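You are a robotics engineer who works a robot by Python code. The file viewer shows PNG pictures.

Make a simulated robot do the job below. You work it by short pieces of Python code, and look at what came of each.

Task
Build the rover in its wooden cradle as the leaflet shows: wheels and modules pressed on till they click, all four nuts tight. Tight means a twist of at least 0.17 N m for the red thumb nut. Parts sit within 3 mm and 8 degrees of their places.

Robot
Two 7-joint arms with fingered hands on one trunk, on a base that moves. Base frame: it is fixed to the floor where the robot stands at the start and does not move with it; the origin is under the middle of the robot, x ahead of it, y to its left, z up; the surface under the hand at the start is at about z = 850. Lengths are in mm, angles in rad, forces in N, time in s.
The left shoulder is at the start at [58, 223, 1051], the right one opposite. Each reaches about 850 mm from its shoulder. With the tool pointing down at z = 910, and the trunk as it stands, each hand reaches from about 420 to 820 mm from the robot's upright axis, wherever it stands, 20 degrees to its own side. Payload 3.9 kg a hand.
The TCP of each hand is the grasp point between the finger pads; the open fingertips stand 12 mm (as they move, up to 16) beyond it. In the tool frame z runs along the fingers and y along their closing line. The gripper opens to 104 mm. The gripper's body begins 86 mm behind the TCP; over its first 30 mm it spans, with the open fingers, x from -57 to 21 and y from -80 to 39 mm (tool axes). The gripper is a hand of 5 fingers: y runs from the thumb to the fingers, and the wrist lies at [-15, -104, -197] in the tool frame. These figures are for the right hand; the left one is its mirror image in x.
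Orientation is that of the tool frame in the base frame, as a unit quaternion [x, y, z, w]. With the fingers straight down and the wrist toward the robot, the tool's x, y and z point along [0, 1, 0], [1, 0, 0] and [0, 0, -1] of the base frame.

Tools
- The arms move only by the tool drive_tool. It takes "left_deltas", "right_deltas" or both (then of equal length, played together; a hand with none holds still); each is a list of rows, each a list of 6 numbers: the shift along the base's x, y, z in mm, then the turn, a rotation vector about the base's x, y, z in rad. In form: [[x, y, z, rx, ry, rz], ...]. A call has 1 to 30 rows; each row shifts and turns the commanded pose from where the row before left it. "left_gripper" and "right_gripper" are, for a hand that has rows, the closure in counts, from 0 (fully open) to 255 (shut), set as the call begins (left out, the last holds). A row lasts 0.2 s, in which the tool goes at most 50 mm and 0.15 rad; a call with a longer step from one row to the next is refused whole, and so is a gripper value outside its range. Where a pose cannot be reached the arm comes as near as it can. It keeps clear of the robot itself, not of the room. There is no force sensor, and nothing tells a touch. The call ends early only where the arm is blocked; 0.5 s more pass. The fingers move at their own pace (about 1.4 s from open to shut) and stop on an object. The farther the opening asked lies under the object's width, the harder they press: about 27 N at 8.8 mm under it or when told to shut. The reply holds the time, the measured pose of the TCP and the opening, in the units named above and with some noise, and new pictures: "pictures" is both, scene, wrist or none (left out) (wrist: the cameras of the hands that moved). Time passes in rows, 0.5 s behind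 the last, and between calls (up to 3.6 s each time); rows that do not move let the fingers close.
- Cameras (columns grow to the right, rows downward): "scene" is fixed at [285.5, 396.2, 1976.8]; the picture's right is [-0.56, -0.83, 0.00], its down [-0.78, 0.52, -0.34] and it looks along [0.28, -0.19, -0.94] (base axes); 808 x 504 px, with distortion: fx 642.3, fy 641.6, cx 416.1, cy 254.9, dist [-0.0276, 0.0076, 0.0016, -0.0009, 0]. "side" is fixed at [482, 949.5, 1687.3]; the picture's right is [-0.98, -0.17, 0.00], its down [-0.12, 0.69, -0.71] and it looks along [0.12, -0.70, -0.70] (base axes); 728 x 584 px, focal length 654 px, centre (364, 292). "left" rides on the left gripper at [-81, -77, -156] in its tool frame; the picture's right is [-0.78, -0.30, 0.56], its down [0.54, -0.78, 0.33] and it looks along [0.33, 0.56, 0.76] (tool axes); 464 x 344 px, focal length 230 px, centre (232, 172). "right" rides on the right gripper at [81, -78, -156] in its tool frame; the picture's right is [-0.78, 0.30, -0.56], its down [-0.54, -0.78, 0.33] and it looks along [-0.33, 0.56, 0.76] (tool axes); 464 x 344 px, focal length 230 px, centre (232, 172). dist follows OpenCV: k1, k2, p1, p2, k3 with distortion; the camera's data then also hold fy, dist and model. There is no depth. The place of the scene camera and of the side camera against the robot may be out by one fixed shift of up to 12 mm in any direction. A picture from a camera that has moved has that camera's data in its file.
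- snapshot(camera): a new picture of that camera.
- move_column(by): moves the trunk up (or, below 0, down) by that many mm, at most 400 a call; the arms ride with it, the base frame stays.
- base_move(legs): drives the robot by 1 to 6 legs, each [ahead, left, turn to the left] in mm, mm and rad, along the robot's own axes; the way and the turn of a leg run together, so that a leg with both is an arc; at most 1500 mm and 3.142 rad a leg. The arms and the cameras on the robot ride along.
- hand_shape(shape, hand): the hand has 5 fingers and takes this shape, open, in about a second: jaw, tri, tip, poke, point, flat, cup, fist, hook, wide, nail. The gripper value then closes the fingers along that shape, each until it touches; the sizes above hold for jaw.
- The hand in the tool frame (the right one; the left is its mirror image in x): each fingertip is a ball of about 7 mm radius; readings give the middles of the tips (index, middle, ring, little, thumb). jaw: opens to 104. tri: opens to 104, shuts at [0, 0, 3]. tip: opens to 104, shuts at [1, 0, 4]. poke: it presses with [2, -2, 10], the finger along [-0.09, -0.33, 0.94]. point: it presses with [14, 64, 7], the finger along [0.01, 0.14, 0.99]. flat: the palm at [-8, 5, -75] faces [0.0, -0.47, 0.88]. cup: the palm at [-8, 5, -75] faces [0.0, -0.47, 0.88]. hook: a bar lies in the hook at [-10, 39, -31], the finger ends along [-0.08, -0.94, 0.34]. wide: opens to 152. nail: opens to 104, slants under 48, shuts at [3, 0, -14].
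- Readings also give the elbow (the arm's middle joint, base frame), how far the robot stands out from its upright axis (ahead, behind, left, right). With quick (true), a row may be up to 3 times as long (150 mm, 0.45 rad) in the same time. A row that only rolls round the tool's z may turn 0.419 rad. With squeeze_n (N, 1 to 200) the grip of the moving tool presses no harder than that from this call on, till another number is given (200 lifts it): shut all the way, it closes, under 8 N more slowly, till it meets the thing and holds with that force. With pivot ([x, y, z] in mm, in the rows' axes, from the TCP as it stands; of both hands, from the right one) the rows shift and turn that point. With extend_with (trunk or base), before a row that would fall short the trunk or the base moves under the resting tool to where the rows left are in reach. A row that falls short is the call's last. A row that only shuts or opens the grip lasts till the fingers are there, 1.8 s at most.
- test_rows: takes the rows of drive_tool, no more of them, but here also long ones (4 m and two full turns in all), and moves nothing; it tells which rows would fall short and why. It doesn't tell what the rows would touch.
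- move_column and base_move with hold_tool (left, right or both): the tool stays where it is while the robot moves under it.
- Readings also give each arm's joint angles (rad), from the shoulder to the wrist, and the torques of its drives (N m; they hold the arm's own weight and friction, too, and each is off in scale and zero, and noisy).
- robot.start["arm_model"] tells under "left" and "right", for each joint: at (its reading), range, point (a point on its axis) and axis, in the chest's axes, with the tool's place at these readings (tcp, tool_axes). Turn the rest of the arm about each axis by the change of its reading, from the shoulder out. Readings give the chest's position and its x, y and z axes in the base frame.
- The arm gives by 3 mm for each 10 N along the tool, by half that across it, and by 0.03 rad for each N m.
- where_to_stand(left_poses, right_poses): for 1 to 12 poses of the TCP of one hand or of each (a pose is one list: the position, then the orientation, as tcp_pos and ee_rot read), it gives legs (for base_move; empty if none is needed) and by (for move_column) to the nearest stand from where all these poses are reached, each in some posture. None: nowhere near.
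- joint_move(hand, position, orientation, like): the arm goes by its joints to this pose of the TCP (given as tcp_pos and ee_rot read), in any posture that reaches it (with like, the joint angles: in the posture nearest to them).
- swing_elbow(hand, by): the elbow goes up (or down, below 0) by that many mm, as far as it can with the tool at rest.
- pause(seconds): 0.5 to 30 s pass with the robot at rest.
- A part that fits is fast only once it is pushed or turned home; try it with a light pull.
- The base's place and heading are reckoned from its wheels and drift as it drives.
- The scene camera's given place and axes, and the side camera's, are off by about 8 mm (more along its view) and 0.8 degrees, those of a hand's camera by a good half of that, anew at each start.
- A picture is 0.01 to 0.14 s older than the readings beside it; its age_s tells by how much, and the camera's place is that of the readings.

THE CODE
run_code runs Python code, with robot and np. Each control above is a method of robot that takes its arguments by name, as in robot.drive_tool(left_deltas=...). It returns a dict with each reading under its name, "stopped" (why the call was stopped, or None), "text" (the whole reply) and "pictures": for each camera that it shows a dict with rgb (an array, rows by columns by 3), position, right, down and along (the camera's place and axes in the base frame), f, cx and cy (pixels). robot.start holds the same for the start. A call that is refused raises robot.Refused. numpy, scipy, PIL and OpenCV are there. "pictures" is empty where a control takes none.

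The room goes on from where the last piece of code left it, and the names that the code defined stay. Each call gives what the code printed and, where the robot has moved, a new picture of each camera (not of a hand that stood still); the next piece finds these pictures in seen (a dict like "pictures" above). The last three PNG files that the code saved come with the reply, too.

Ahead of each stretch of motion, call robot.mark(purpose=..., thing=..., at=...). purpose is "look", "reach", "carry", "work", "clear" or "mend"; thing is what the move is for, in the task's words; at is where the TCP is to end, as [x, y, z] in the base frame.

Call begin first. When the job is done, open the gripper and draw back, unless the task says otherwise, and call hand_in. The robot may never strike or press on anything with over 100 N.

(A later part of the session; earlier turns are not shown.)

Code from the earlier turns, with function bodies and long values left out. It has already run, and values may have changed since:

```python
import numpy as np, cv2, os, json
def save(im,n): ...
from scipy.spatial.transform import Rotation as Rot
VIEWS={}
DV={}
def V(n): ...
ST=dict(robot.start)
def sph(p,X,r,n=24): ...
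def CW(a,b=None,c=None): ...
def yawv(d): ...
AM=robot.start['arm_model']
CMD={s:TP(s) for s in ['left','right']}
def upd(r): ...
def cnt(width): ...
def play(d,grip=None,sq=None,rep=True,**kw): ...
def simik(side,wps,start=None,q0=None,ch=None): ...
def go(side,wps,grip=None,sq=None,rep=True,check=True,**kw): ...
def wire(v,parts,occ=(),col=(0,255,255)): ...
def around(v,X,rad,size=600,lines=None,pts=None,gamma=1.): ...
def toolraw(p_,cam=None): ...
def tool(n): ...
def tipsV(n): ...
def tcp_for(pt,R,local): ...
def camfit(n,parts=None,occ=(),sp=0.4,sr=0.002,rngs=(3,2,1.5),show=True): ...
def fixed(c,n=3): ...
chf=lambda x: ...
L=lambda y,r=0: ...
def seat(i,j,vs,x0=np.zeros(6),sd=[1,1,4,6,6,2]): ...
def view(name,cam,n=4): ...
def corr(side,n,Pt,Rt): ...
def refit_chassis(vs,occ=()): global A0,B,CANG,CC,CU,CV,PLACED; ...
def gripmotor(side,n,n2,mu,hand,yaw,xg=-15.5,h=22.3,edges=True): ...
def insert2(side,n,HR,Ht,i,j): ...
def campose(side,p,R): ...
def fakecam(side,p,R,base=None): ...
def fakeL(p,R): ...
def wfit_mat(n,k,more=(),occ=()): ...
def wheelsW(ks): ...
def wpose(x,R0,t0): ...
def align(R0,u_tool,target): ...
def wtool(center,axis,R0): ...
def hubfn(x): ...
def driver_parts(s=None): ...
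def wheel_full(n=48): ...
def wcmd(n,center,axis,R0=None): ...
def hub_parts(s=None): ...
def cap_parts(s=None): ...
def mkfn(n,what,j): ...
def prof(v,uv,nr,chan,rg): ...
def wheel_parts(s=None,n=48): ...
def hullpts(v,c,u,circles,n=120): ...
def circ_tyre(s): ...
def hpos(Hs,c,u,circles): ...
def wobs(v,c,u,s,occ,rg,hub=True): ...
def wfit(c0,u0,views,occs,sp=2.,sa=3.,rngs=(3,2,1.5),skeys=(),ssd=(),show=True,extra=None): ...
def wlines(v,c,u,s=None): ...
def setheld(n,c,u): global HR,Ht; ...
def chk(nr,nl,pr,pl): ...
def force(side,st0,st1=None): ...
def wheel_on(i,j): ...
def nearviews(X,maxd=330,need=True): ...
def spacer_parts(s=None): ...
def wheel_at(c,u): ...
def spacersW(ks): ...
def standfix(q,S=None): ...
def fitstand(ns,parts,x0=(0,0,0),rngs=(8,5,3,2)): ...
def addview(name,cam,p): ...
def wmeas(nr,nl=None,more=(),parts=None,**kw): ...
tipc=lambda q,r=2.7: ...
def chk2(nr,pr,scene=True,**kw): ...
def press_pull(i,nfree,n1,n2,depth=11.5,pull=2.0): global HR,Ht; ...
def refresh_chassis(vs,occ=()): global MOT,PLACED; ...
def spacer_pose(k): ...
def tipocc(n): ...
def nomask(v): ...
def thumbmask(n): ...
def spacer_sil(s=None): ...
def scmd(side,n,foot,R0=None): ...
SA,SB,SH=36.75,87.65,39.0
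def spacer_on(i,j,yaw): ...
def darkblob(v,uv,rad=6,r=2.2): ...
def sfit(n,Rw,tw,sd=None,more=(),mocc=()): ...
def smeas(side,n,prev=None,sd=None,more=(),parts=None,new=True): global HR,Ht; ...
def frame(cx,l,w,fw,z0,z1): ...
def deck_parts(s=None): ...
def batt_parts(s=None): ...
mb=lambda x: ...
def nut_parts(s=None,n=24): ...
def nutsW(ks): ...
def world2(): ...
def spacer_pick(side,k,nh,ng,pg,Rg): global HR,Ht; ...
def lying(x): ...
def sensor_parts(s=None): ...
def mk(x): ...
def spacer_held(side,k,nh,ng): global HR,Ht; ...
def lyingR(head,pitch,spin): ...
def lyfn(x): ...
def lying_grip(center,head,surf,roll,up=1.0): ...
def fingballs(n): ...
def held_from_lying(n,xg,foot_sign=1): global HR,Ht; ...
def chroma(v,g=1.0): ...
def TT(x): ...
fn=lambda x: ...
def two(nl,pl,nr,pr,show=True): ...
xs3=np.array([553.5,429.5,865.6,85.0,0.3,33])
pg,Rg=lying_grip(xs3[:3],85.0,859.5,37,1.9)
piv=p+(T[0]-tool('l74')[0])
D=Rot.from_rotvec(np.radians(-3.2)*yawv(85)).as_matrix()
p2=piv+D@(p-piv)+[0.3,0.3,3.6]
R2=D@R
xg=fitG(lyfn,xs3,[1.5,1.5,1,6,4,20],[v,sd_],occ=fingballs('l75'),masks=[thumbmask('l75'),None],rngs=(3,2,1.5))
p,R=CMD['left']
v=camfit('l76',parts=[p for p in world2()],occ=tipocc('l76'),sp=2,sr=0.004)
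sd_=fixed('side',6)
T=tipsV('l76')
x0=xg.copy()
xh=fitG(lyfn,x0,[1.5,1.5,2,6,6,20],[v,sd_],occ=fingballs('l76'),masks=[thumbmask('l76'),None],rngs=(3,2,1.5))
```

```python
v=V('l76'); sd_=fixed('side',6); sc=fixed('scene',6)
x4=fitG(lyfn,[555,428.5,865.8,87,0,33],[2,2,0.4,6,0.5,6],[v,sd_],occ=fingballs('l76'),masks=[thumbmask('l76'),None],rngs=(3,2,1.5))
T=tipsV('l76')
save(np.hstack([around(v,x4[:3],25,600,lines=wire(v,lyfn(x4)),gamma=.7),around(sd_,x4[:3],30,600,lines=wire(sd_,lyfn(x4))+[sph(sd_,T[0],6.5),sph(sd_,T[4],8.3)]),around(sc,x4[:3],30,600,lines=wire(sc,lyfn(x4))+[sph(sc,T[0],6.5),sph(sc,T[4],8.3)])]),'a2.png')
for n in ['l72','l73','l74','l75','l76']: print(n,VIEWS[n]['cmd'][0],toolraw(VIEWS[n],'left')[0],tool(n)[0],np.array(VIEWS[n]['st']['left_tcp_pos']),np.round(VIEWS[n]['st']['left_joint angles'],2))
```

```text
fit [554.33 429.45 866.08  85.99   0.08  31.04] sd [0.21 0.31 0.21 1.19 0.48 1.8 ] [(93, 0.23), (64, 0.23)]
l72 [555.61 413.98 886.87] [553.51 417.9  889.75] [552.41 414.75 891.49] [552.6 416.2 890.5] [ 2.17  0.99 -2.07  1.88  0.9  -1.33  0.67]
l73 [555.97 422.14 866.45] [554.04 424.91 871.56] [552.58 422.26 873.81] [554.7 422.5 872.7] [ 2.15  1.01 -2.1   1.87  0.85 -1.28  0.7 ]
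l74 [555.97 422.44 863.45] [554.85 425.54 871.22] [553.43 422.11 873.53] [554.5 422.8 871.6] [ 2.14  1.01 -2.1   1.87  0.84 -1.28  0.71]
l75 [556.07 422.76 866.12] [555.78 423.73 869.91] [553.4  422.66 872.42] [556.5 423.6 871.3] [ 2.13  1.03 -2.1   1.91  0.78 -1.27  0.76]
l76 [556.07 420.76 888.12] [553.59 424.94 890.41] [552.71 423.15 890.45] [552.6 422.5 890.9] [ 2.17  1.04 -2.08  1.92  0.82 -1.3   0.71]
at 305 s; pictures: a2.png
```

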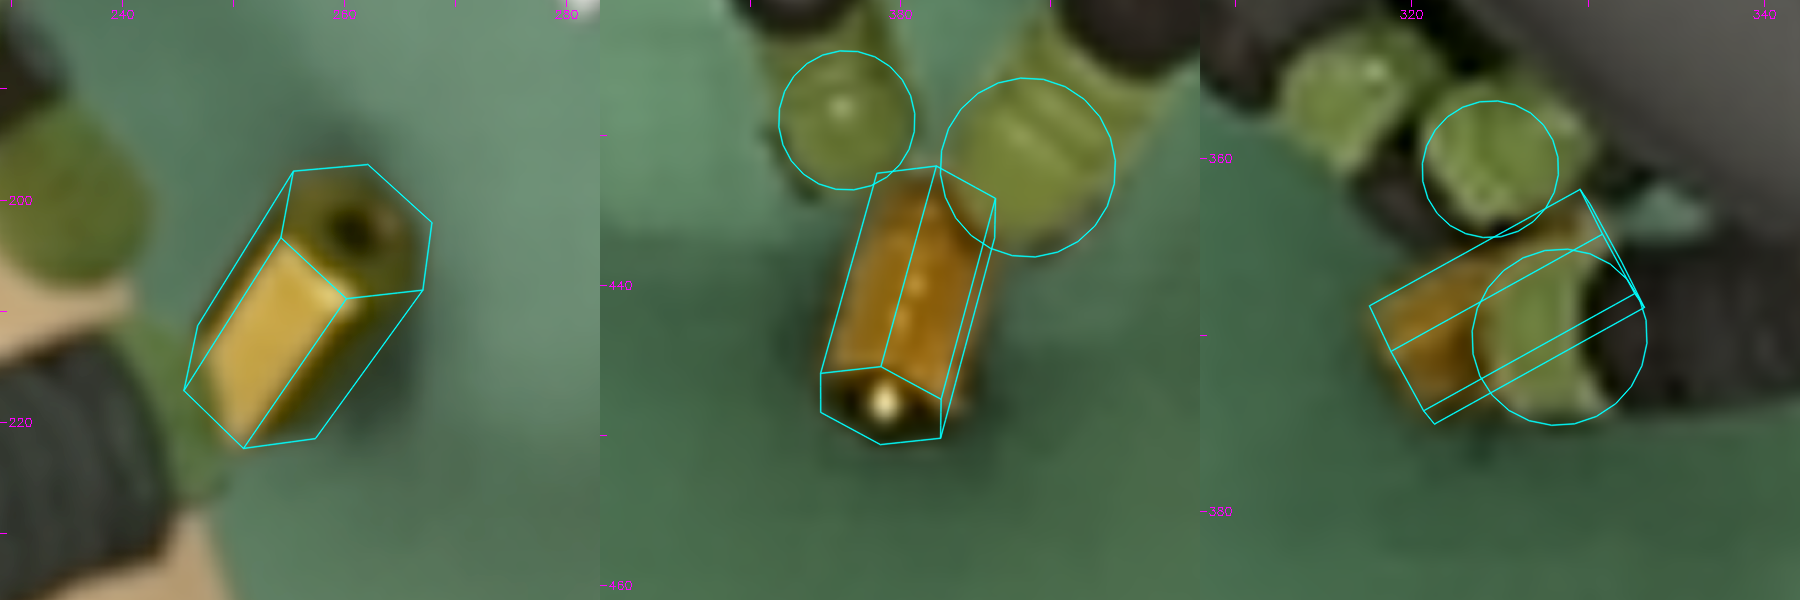

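```python
robot.mark(purpose='mend',thing='last brass spacer',at=[553.7,423,872])
R=CMD['left'][1]; pc=np.array([556.9,422.3,868.9])
go('left',[(pc+[0,-0.5,17],R,2),(pc+[0,0,4],R,2),(pc,R,2)],grip=cnt(20),ease=False)
print(force('left',VIEWS['l72']['st']),np.array(ST['left_fingertips'])[[0,4]])
sd0=fixed('side',4)
play({'left':np.zeros((7,6))},{'left':255},sq=7.5)
view('l77','left',n=6); DV['l77']=DV['l75'].copy()
v=camfit('l77',parts=[p for p in world2()],occ=tipocc('l77'),sp=2,sr=0.004); sd_=fixed('side',6); T=tipsV('l77')
print(tool('l77')[0], T[[0,4]], force('left',VIEWS['l72']['st']),np.array(ST['left_fingertips'])[[0,4]],ST['left_width'])
xg=fitG(lyfn,x4,[1.5,1.5,1,6,4,20],[v,sd_],occ=fingballs('l77'),masks=[thumbmask('l77'),None],rngs=(3,2,1.5))
save(np.hstack([around(sd0,x4[:3],40,600),around(v,x4[:3],30,600,gamma=.7),around(sd_,x4[:3],40,600,lines=wire(sd_,lyfn(xg))+[sph(sd_,T[0],6.5),sph(sd_,T[4],8.3)])]),'a2.png')
```

```text
left t=306.1 at [556.17 422.53 870.49] err [-0.73  0.23  1.59] rot err [-0.03  0.1  -0.37] read-cam [-0.87  0.97  1.11] w 18.1 stop None
[-0.19 -0.41 -0.16] [[ -0.4  16.8   4.1]
 [  0.4 -17.4   2.8]]
left t=307.9 at [555.91 423.   871.06] err [-0.99  0.7   2.16] rot err [-0.02 -0.   -0.33] read-cam [-0.91  0.9   1.04] w 4.9 stop None
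camfit l77 1447 med 0.27 tool shift [-2.17 -2.49  3.11]
[552.89 422.93 874.17] [[562.77 424.02 869.24]
 [540.81 425.77 871.99]] [-1.63 -0.4  -1.97] [[ -1.4   9.7   5.2]
 [  0.1 -12.3   2.7]] 4.9
fit [553.06 428.82 865.88  87.66  -2.45  33.89] sd [0.3  0.53 0.31 1.9  2.03 3.43] [(36, 0.2), (54, 0.46)]
at 308 s; pictures: scene, left, side, a2.png
```

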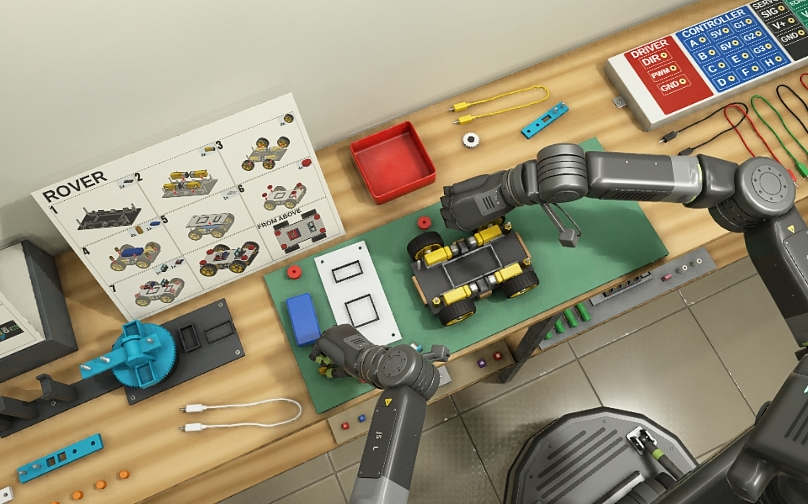

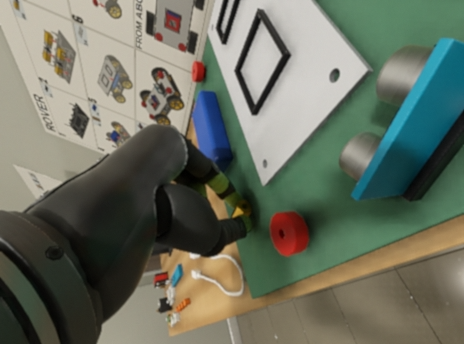

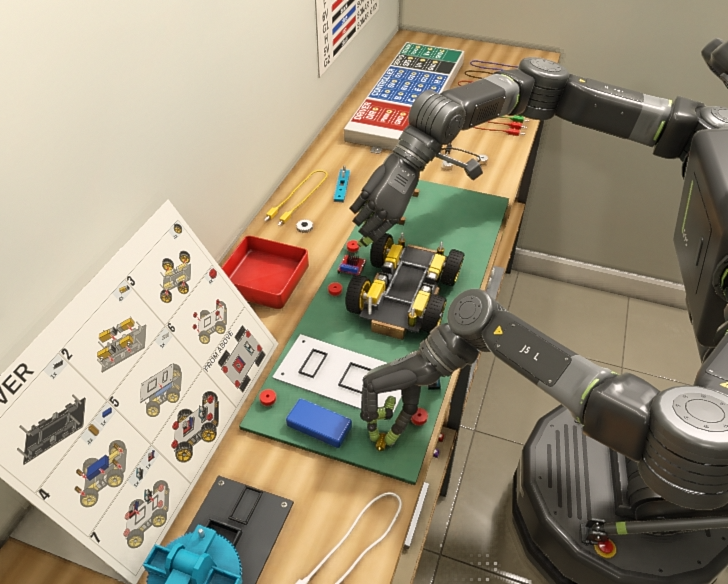

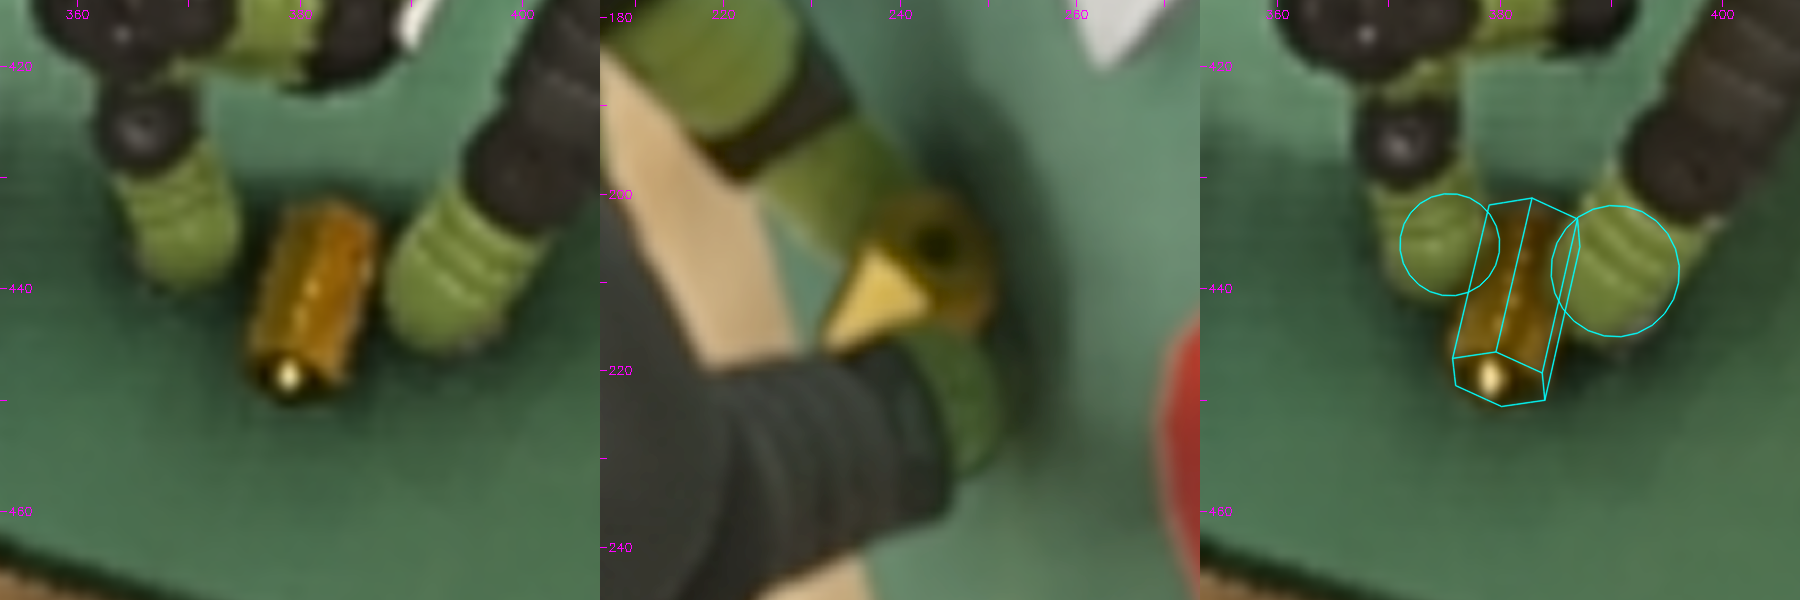

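```python
robot.mark(purpose='carry',thing='last brass spacer to far-left stud',at=CW(SA,SB,45).tolist())
p,R=CMD['left']
go('left',[(p+[0,0,4],R,2),(p+[0,-2,22],R,3)],ease=False)
view('l78','left',n=6); DV['l78']=DV['l76'].copy()
v=camfit('l78',parts=[p for p in world2()],occ=tipocc('l78'),sp=2,sr=0.004); sd_=fixed('side',6); T=tipsV('l78')
x0=xg.copy(); x0[:3]+=tool('l78')[0]-tool('l77')[0]
print(T[[0,4]],np.array(ST['left_fingertips'])[[0,4]],ST['left_width'])
xh=fitG(lyfn,x0,[1.5,1.5,2,6,6,20],[v,sd_],occ=fingballs('l78'),masks=[thumbmask('l78'),None],rngs=(3,2,1.5))
save(np.hstack([around(v,xh[:3],30,600,lines=wire(v,lyfn(xh))+[sph(v,T[0],6.5),sph(v,T[4],8.3)],gamma=.7),around(v,xh[:3],30,600,gamma=.7),around(sd_,xh[:3],40,600,lines=wire(sd_,lyfn(xh))+[sph(sd_,T[0],6.5),sph(sd_,T[4],8.3)])]),'a2.png')
```

```text
left t=309.6 at [554.42 422.15 893.92] err [-2.48  1.85  3.02] rot err [-0.12  0.05 -0.29] read-cam [-0.72 -0.25 -0.12] w 0.2 stop None
camfit l78 1424 med 0.23 tool shift [-1.02 -3.21  1.64]
[[558.28 423.21 891.76]
 [544.51 424.28 893.64]] [[-0.4  5.5  4.5]
 [ 0.6 -8.3  2.8]] 0.2
fit [551.14 426.2  886.96  85.43   1.95  25.95] sd [0.43 0.95 0.62 2.44 3.9  6.91] [(19, 0.45), (33, 0.27)]
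at 310 s; pictures: scene, left, side, a2.png
```

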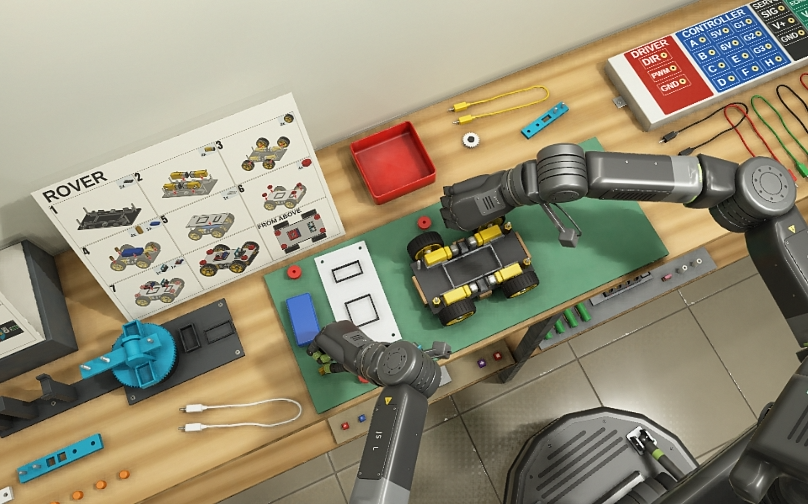

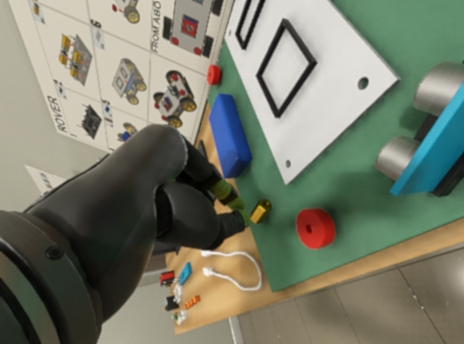

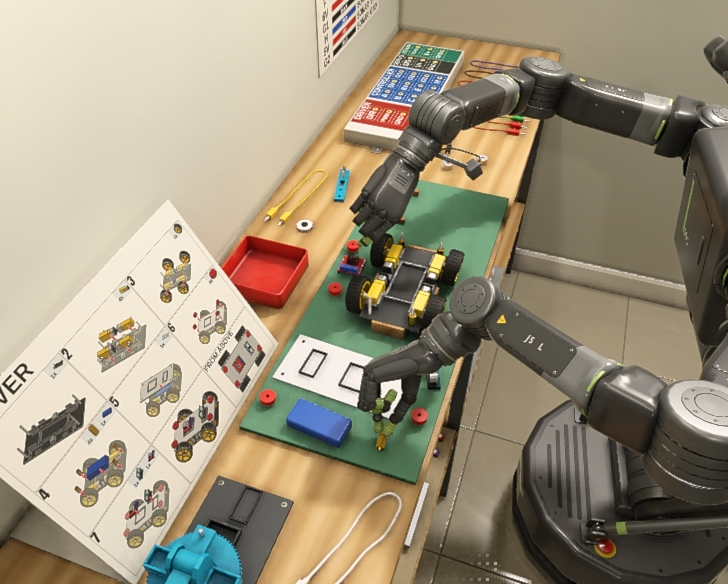

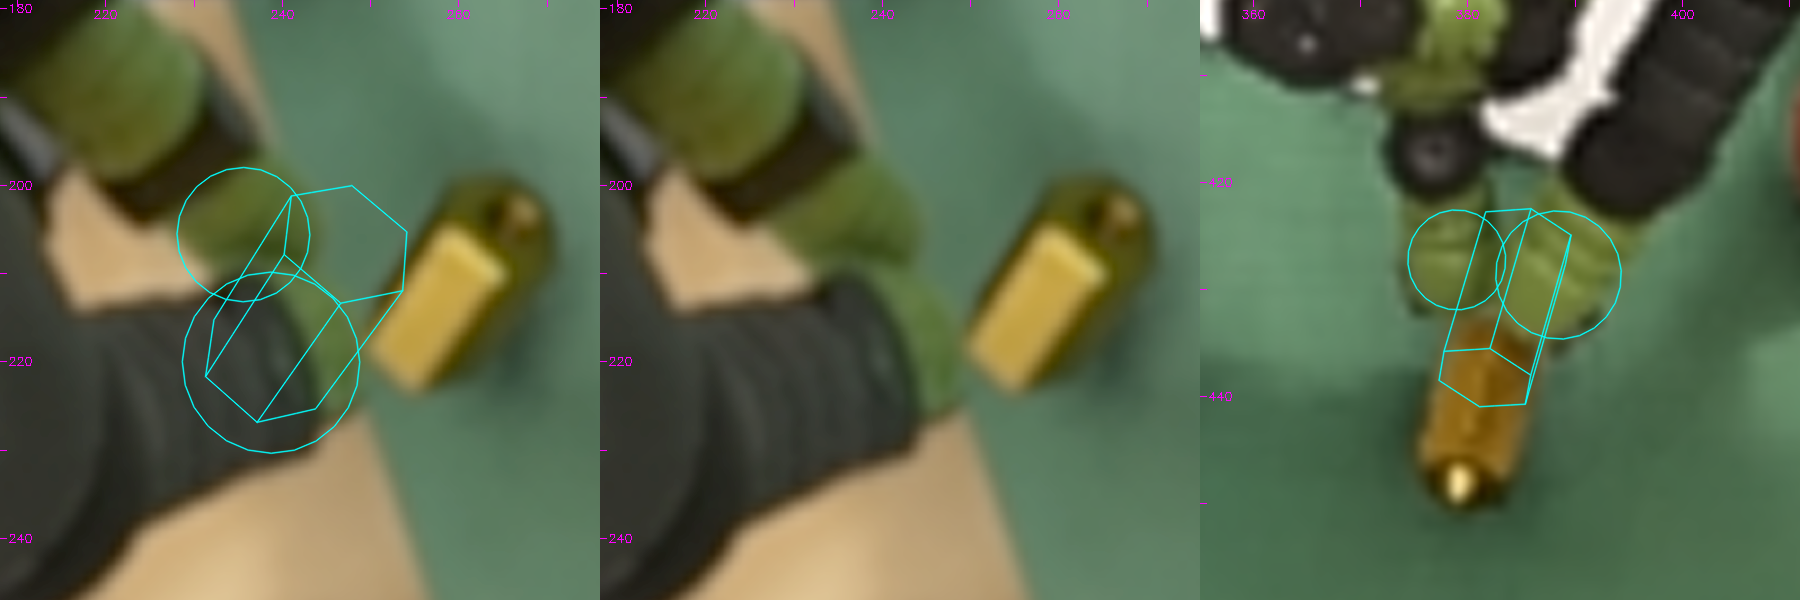

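```python
v=V('l78'); sd_=fixed('side',6)
x5=fitG(lyfn,[554,429,865.9,87,0,33],[2,2,0.4,6,0.5,6],[v,sd_],occ=fingballs('l78'),masks=[thumbmask('l78'),None],rngs=(3,2,1.5))
FL=CW(SA,SB,0); print(FL, np.array(AM['left']['range']).T)
for yw in(-25,-10,0,10):
  for rl in (-78,-90):
    print(yw,rl); simik('left',[(np.array([570,330,965.]),L(yw,-45)),(FL+[0,0,47],L(yw,rl))],start=(np.array([554,424,900.]),L(-4,12)))
```

```text
fit [553.53 429.66 866.28  88.28   0.12  30.1 ] sd [0.21 0.31 0.21 1.14 0.47 1.79] [(108, 0.25), (70, 0.27)]
[611.7  198.29 884.16] [[-1.15 -0.4  -2.57  0.03 -2.86 -2.01 -3.  ]
 [ 2.97  2.57  2.57  2.51  2.86  2.01  3.  ]]
-25 -78
[570. 330. 965.] q [ 1.88  1.01 -1.67  1.11  2.52 -1.22 -0.21] err 0.0 0.000 elbow [ 236.  519. 1076.] wrist [ 539.  510. 1094.]
[612. 198. 931.] q [ 1.48  0.71 -1.37  0.9   2.83 -1.17 -0.16] err 0.0 0.000 elbow [300. 452. 989.] wrist [600. 420. 958.]
-25 -90
[570. 330. 965.] q [ 1.88  1.01 -1.67  1.11  2.52 -1.22 -0.21] err 0.0 0.000 elbow [ 236.  519. 1076.] wrist [ 539.  510. 1094.]
[612. 198. 931.] q [ 1.35  0.66 -1.18  0.82  2.85 -1.25 -0.11] err 0.0 0.000 elbow [300. 438. 954.] wrist [600. 421. 916.]
-10 -78
[570. 330. 965.] q [ 1.93  1.16 -1.71  1.39  2.37 -0.93  0.09] err 0.0 0.000 elbow [ 195.  545. 1077.] wrist [ 493.  496. 1094.]
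[612. 198. 931.] q [ 1.43  0.91 -1.36  1.29  2.82 -0.72 -0.08] err 0.0 0.000 elbow [255. 499. 989.] wrist [543. 409. 958.]
-10 -90
[570. 330. 965.] q [ 1.93  1.16 -1.71  1.39  2.37 -0.93  0.09] err 0.0 0.000 elbow [ 195.  545. 1077.] wrist [ 493.  496. 1094.]
[612. 198. 931.] q [ 1.21  0.84 -1.1   1.23  2.86 -0.79 -0.09] err 0.0 0.000 elbow [251. 486. 942.] wrist [543. 411. 916.]
0 -78
[570. 330. 965.] q [ 1.98  1.23 -1.76  1.55  2.18 -0.77  0.37] err 0.0 0.000 elbow [ 172.  555. 1078.] wrist [ 466.  480. 1094.]
[612. 198. 931.] q [ 1.4   0.99 -1.36  1.49  2.77 -0.43  0.01] err 0.0 0.000 elbow [232. 517. 990.] wrist [507. 394. 958.]
0 -90
[570. 330. 965.] q [ 1.98  1.23 -1.76  1.55  2.18 -0.77  0.37] err 0.0 0.000 elbow [ 172.  555. 1078.] wrist [ 466.  480. 1094.]
[612. 198. 931.] q [ 1.11  0.92 -1.04  1.44  2.86 -0.5  -0.08] err 0.0 0.000 elbow [225. 503. 935.] wrist [507. 396. 916.]
10 -78
[570. 330. 965.] q [ 2.04  1.28 -1.81  1.7   1.89 -0.66  0.75] err 0.0 0.000 elbow [ 156.  561. 1080.] wrist [ 441.  460. 1094.]
[612. 198. 931.] q [ 1.37  1.05 -1.36  1.66  2.46 -0.15  0.35] err 0.0 0.000 elbow [216. 527. 990.] wrist [475. 373. 958.]
10 -90
[570. 330. 965.] q [ 2.04  1.28 -1.81  1.7   1.89 -0.66  0.75] err 0.0 0.000 elbow [ 156.  561. 1080.] wrist [ 441.  460. 1094.]
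[612. 198. 931.] q [ 1.    0.96 -0.95  1.62  2.75 -0.22 -0.  ] err 0.0 0.000 elbow [204. 511. 924.] wrist [475. 374. 916.]
at 310 s; pictures: none, as the robot has not moved
```

```python
robot.mark(purpose='mend',thing='last brass spacer',at=[553.5,424,858])
Rn=L(-2,15)
go('left',[(np.array([556.5,420,902.]),Rn)])
upd(robot.hand_shape(shape='nail',hand='left')); print(ST['left_width'],np.array(ST['left_fingertips']))
go('left',[(np.array([556.5,423,888.]),Rn,6)],grip=cnt(24),ease=False)
view('l79','left',n=6); DV['l79']=DV['l78'].copy()
v=camfit('l79',parts=[p for p in world2()],occ=tipocc('l79'),sp=2,sr=0.004); sd_=fixed('side',8); T=tipsV('l79')
print(T[[0,4]],np.array(ST['left_fingertips'])[[0,4]],ST['left_width'],tool('l79')[0]-CMD['left'][0])
save(np.hstack([around(v,x5[:3]+[0,0,15],45,800,lines=wire(v,lyfn(x5))+[sph(v,T[0],6.5),sph(v,T[4],8.3)],gamma=.7),around(sd_,x5[:3]+[0,0,20],55,800,lines=wire(sd_,lyfn(x5))+[sph(sd_,T[0],6.5),sph(sd_,T[4],8.3)])]),'a2.png')
```

```text
left t=311.1 at [555.06 420.04 904.39] err [-1.44  0.04  2.39] rot err [-0.2   0.06  0.09] read-cam [-0.76  0.66  0.21] w 0.2 stop None
95.4 [[ -0.4  51.8   5.2]
 [  8.4  -4.  -49.8]
 [ 25.   -6.5 -58.5]
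 [ 36.1  -8.  -62.8]
 [  0.  -53.5   3.2]]
left t=313.9 at [555.06 424.63 890.19] err [-1.44  1.63  2.19] rot err [-0.11 -0.01  0.08] read-cam [-0.56  1.07  1.01] w 27.1 stop None
camfit l79 1395 med 0.14 tool shift [-1.63 -2.53  2.78]
[[571.32 418.36 904.67]
 [529.64 419.42 906.78]] [[ -2.2  18.9 -12.8]
 [ -2.  -22.8 -14.8]] 27.1 [-3.92  1.51  4.97]
at 314 s; pictures: scene, left, side, a2.png
```

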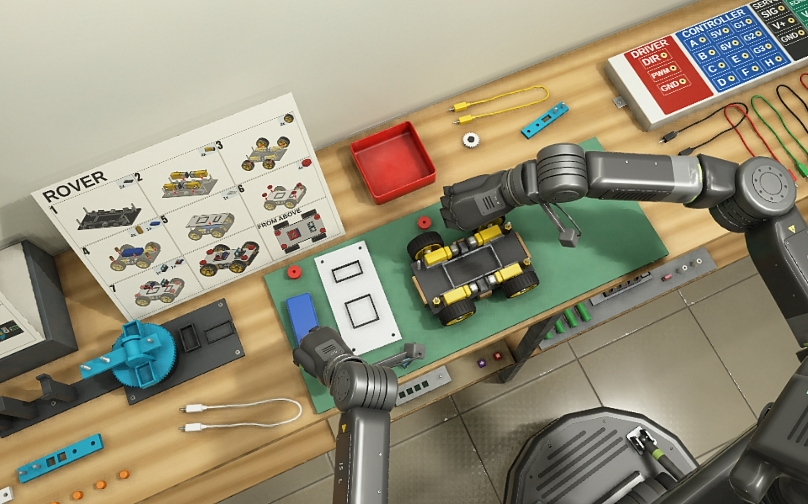

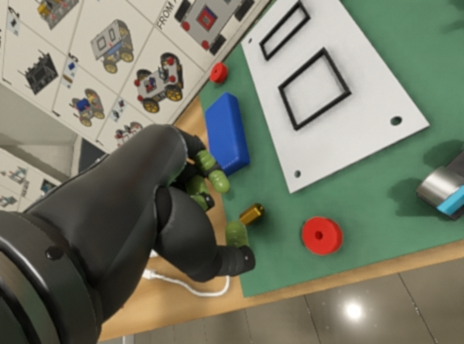

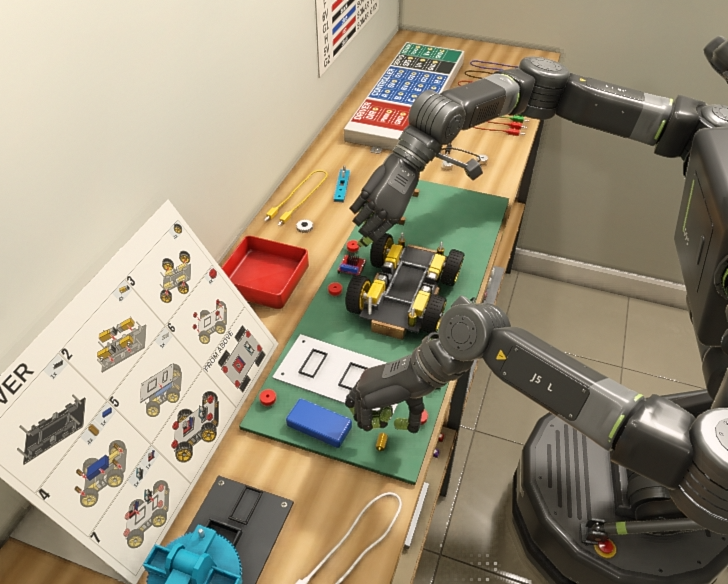

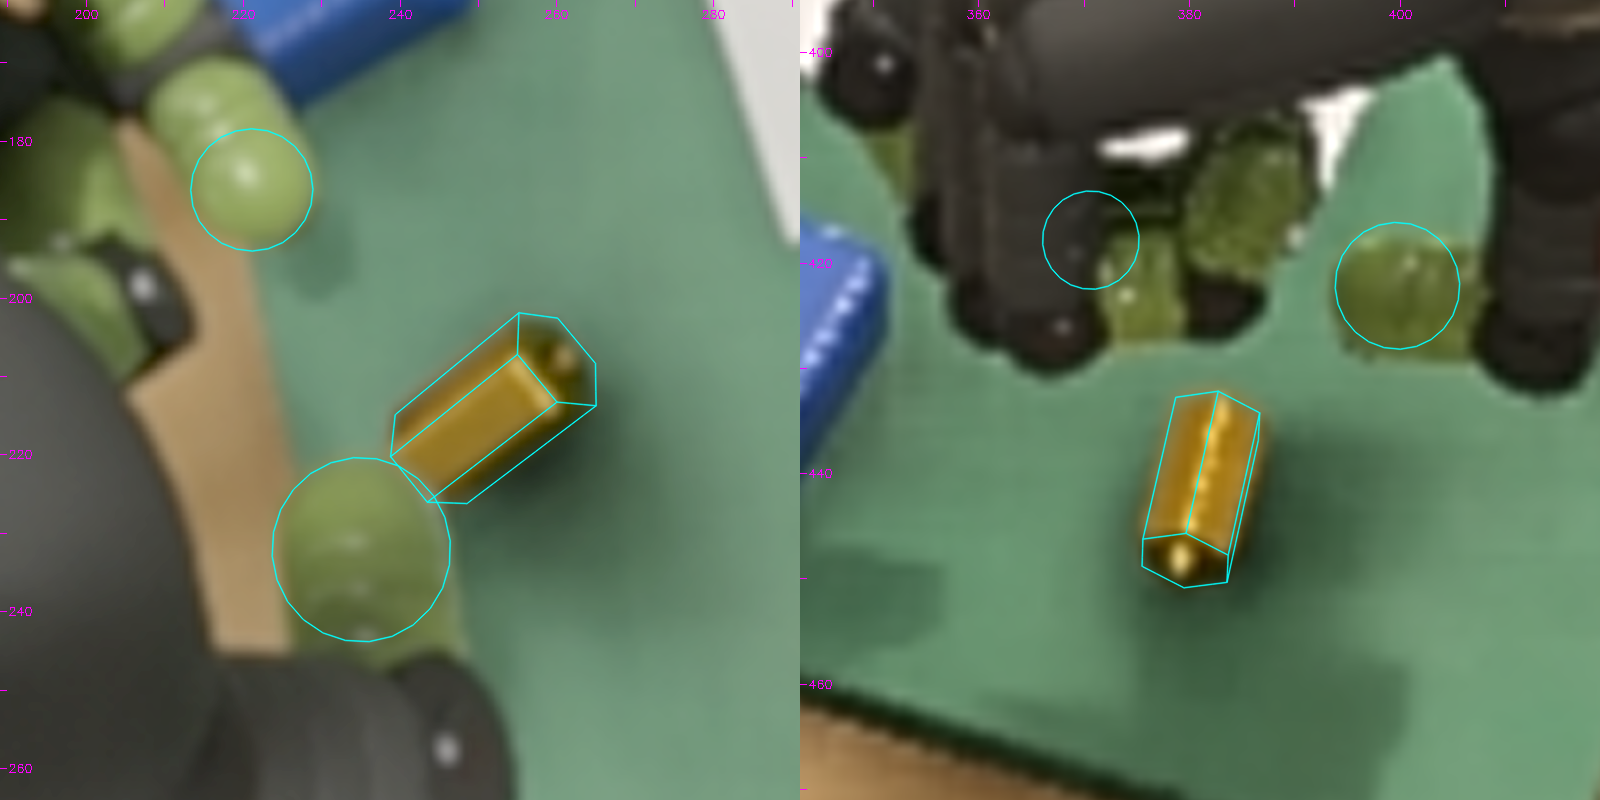

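```python
Rg=L(-2,15); mid=np.array([-2.1,-1.6,-13.8])
pg=tcp_for([552.7,425.5,865.5],Rg,mid); pc,Rc=corr('left','l79',pg,Rg); print(pc)
go('left',[(pc+[0,0,8],Rc,2),(pc,Rc,3)],grip=cnt(22),ease=False)
view('l80','left',n=6); DV['l80']=DV['l79'].copy()
v=camfit('l80',parts=[p for p in world2()],occ=tipocc('l80'),sp=2,sr=0.004); sd_=fixed('side',8); T=tipsV('l80')
print(T[[0,4]],np.array(ST['left_fingertips'])[[0,4]],ST['left_width'],tool('l80')[0]-CMD['left'][0],force('left',VIEWS['l79']['st']))
save(np.hstack([around(v,x5[:3]+[0,0,5],45,800,lines=wire(v,lyfn(x5))+[sph(v,T[0],6.5),sph(v,T[4],8.3)],gamma=.7),around(sd_,x5[:3]+[0,0,10],55,800,lines=wire(sd_,lyfn(x5))+[sph(sd_,T[0],6.5),sph(sd_,T[4],8.3)],gamma=.7)]),'a2.png')
```

```text
[558.42 429.53 847.74]
left t=315.1 at [557.03 431.62 852.87] err [-1.38  2.1   5.13] rot err [-0.11 -0.64  0.12] read-cam [-0.23 -0.32  1.53] w 21.7 stop None
camfit l80 1275 med 0.13 tool shift [-1.79 -2.98  3.9 ]
[[572.13 424.09 869.23]
 [535.23 425.15 870.14]] [[ -3.   18.1 -13.5]
 [ -2.8 -18.8 -14.8]] 21.7 [-4.04  1.54  9.03] [ 2.45 -0.92 -8.66]
at 315 s; pictures: scene, left, side, a2.png
```

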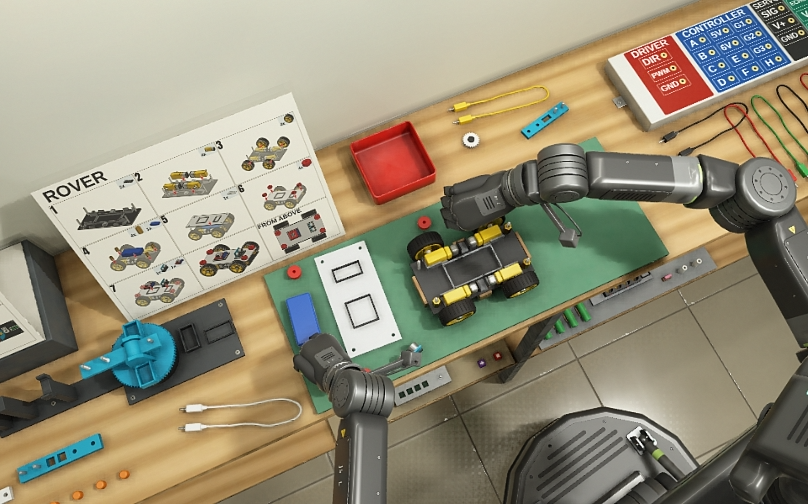

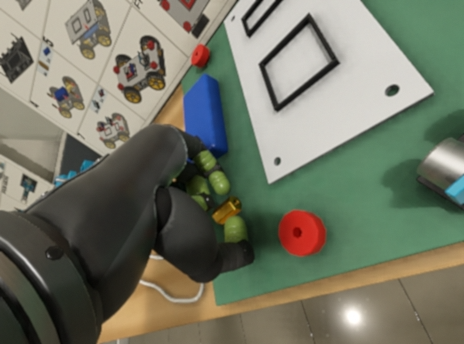

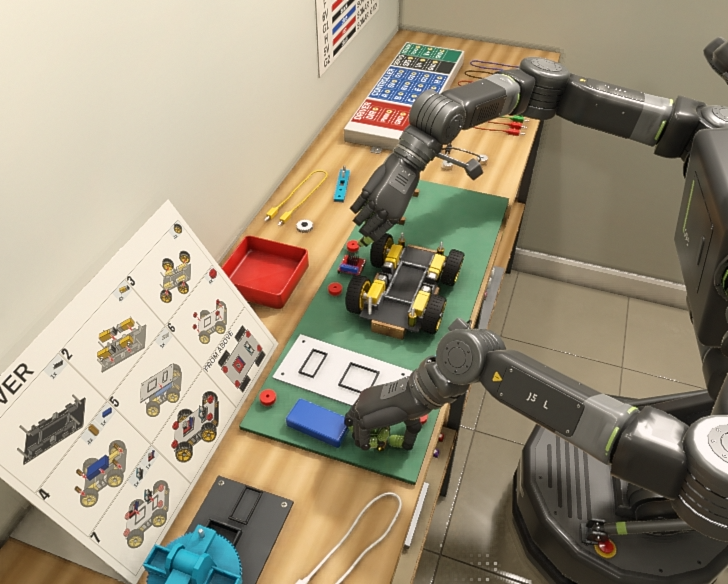

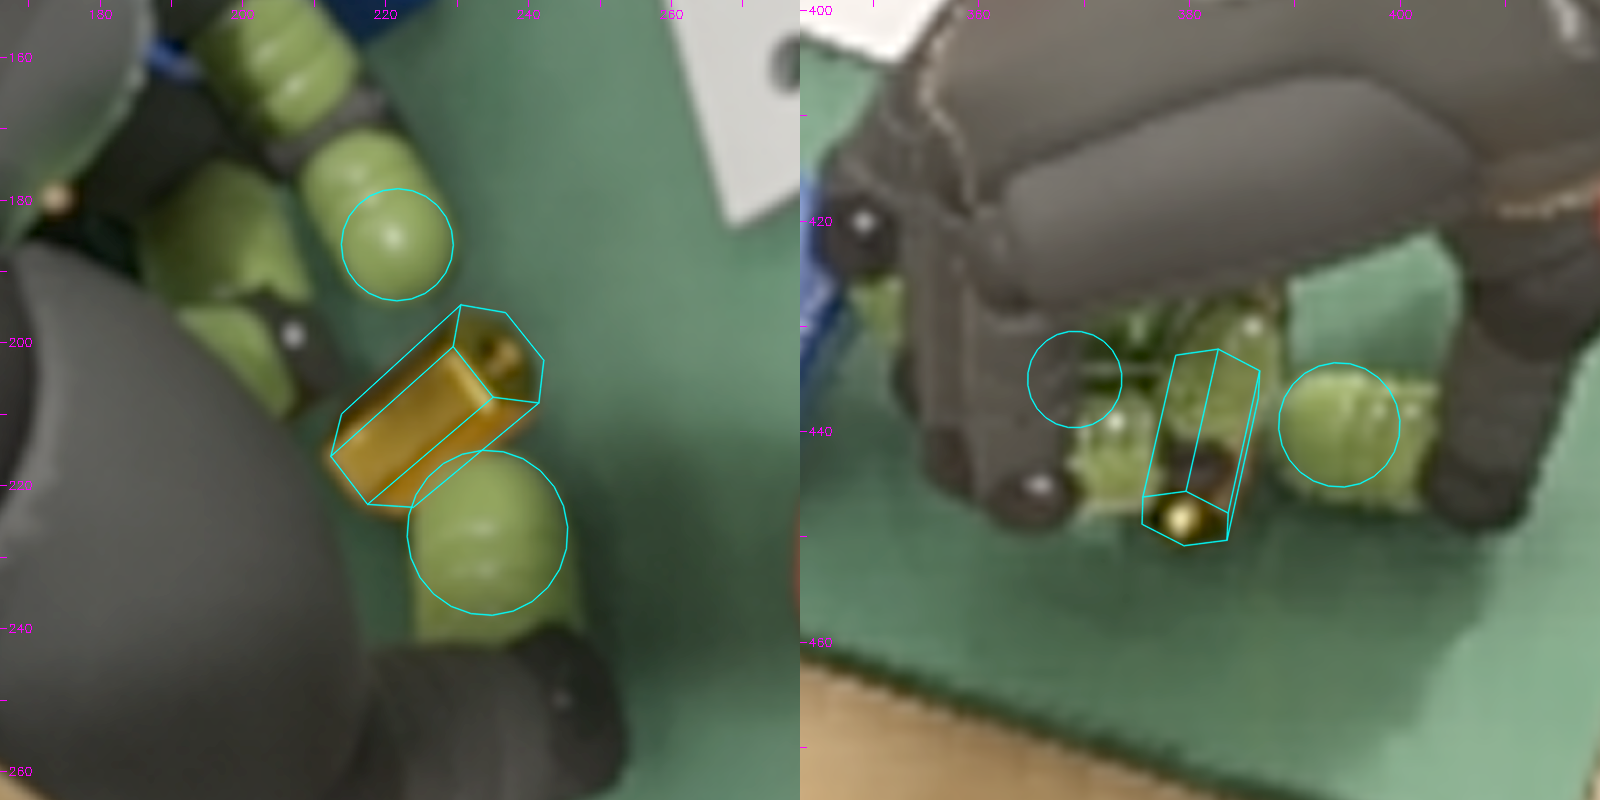

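```python
play({'left':np.zeros((6,6))},{'left':255},sq=5)
view('l81','left',n=6); DV['l81']=DV['l80'].copy()
v=camfit('l81',parts=[p for p in world2()],occ=tipocc('l81'),sp=2,sr=0.004); sd_=fixed('side',8); T=tipsV('l81')
print(T[[0,4]],np.array(ST['left_fingertips'])[[0,4]],ST['left_width'],tool('l81')[0]-CMD['left'][0],force('left',VIEWS['l79']['st']))
save(np.hstack([around(v,x5[:3]+[0,0,5],35,800,lines=wire(v,lyfn(x5))+[sph(v,T[0],6.5),sph(v,T[4],8.3)],gamma=.7),around(sd_,x5[:3]+[0,0,10],45,800,lines=wire(sd_,lyfn(x5))+[sph(sd_,T[0],6.5),sph(sd_,T[4],8.3)],gamma=.7)]),'a2.png')
```

```text
left t=316.9 at [558.64 430.12 852.88] err [0.22 0.59 5.14] rot err [-0.16 -0.58  0.21] read-cam [0.36 1.48 1.62] w 12.2 stop None
camfit l81 1319 med 0.14 tool shift [-1.53 -1.49  3.36]
[[567.48 423.45 869.53]
 [542.63 425.86 870.54]] [[ -3.6  11.6 -14.6]
 [ -1.7 -13.3 -15.4]] 12.2 [-2.17  1.53  8.49] [-2.46 -1.05 -6.63]
at 317 s; pictures: scene, left, side, a2.png
```

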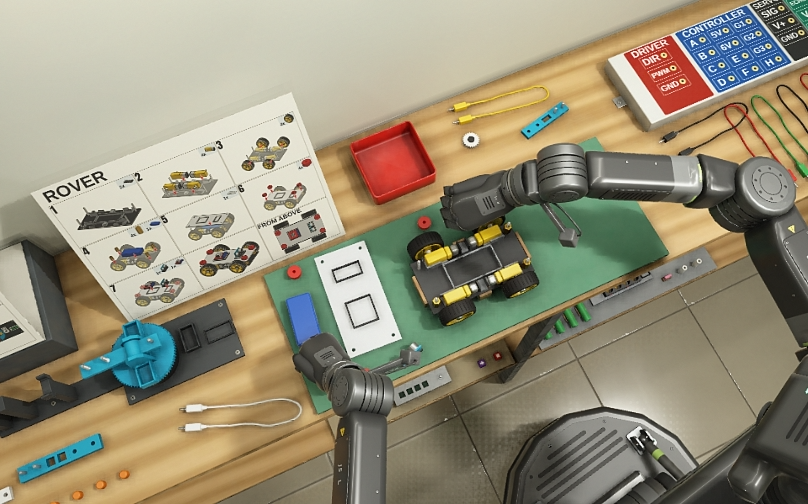

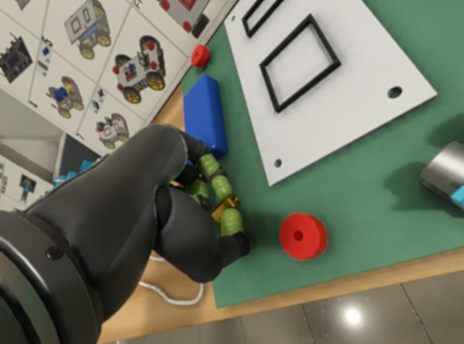

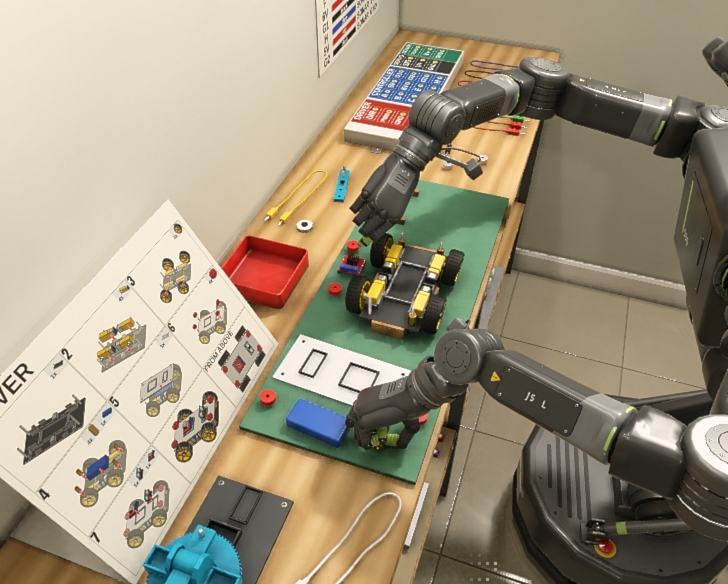

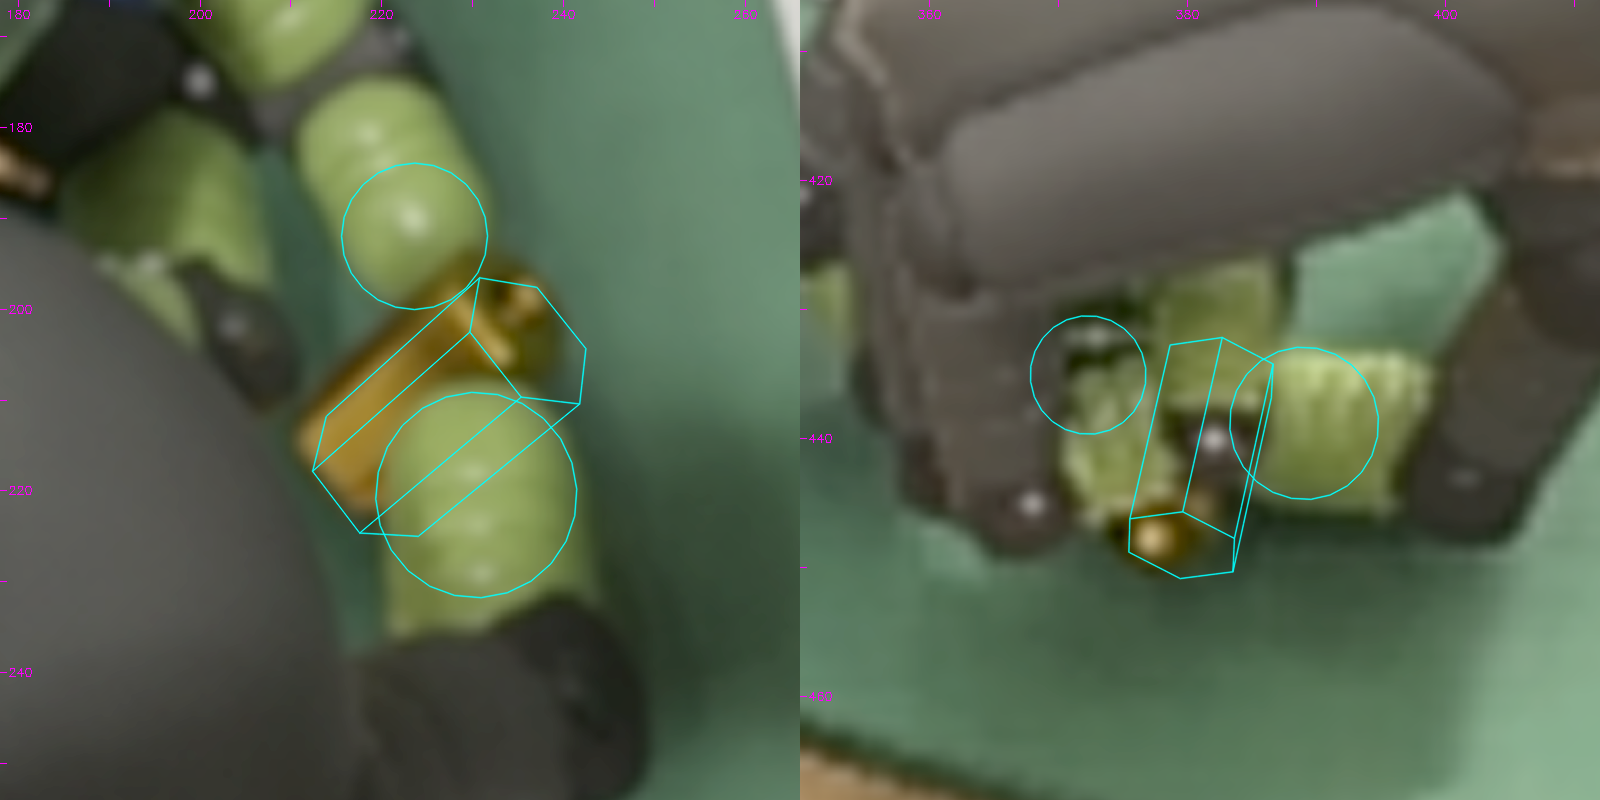

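```python
robot.mark(purpose='carry',thing='last brass spacer to far-left stud',at=CW(SA,SB,45).tolist())
p,R=CMD['left']
go('left',[(p+[0,0,5],R,1),(p+[0,0,28],R,3)],ease=False)
view('l82','left',n=6); DV['l82']=DV['l79'].copy()
v=camfit('l82',parts=[p for p in world2()],occ=tipocc('l82'),sp=2,sr=0.004); sd_=fixed('side',8); T=tipsV('l82')
print(T[[0,4]],np.array(ST['left_fingertips'])[[0,4]],ST['left_width'])
x0=x5.copy(); x0[:3]+=tool('l82')[0]-tool('l81')[0]+[2.5,0,0]
xh=fitG(lyfn,x0,[1.5,1.5,2,6,6,20],[v],occ=fingballs('l82'),masks=[thumbmask('l82')],rngs=(3,2,1.5))
save(np.hstack([around(v,xh[:3],30,600,lines=wire(v,lyfn(xh))+[sph(v,T[0],6.5),sph(v,T[4],8.3)],gamma=.7),around(v,xh[:3],30,600,gamma=.7),around(sd_,xh[:3],40,600,lines=wire(sd_,lyfn(xh))+[sph(sd_,T[0],6.5),sph(sd_,T[4],8.3)])]),'a2.png')
```

```text
left t=318.1 at [556.17 430.14 878.31] err [-2.24  0.62  2.56] rot err [-0.17 -0.06  0.24] read-cam [-1.47  1.06  1.69] w 8.3 stop None
camfit l82 1381 med 0.24 tool shift [-1.47 -1.98  3.26]
[[564.53 424.02 895.13]
 [540.42 424.12 894.94]] [[ -2.5  10.9 -14.7]
 [ -3.2 -13.2 -14.7]] 8.3
fit [553.66 429.26 891.3   88.89  -2.56  20.78] sd [0.96 0.97 1.25 3.17 3.93 4.17] [(41, 0.38)]
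at 318 s; pictures: scene, left, side, a2.png
```

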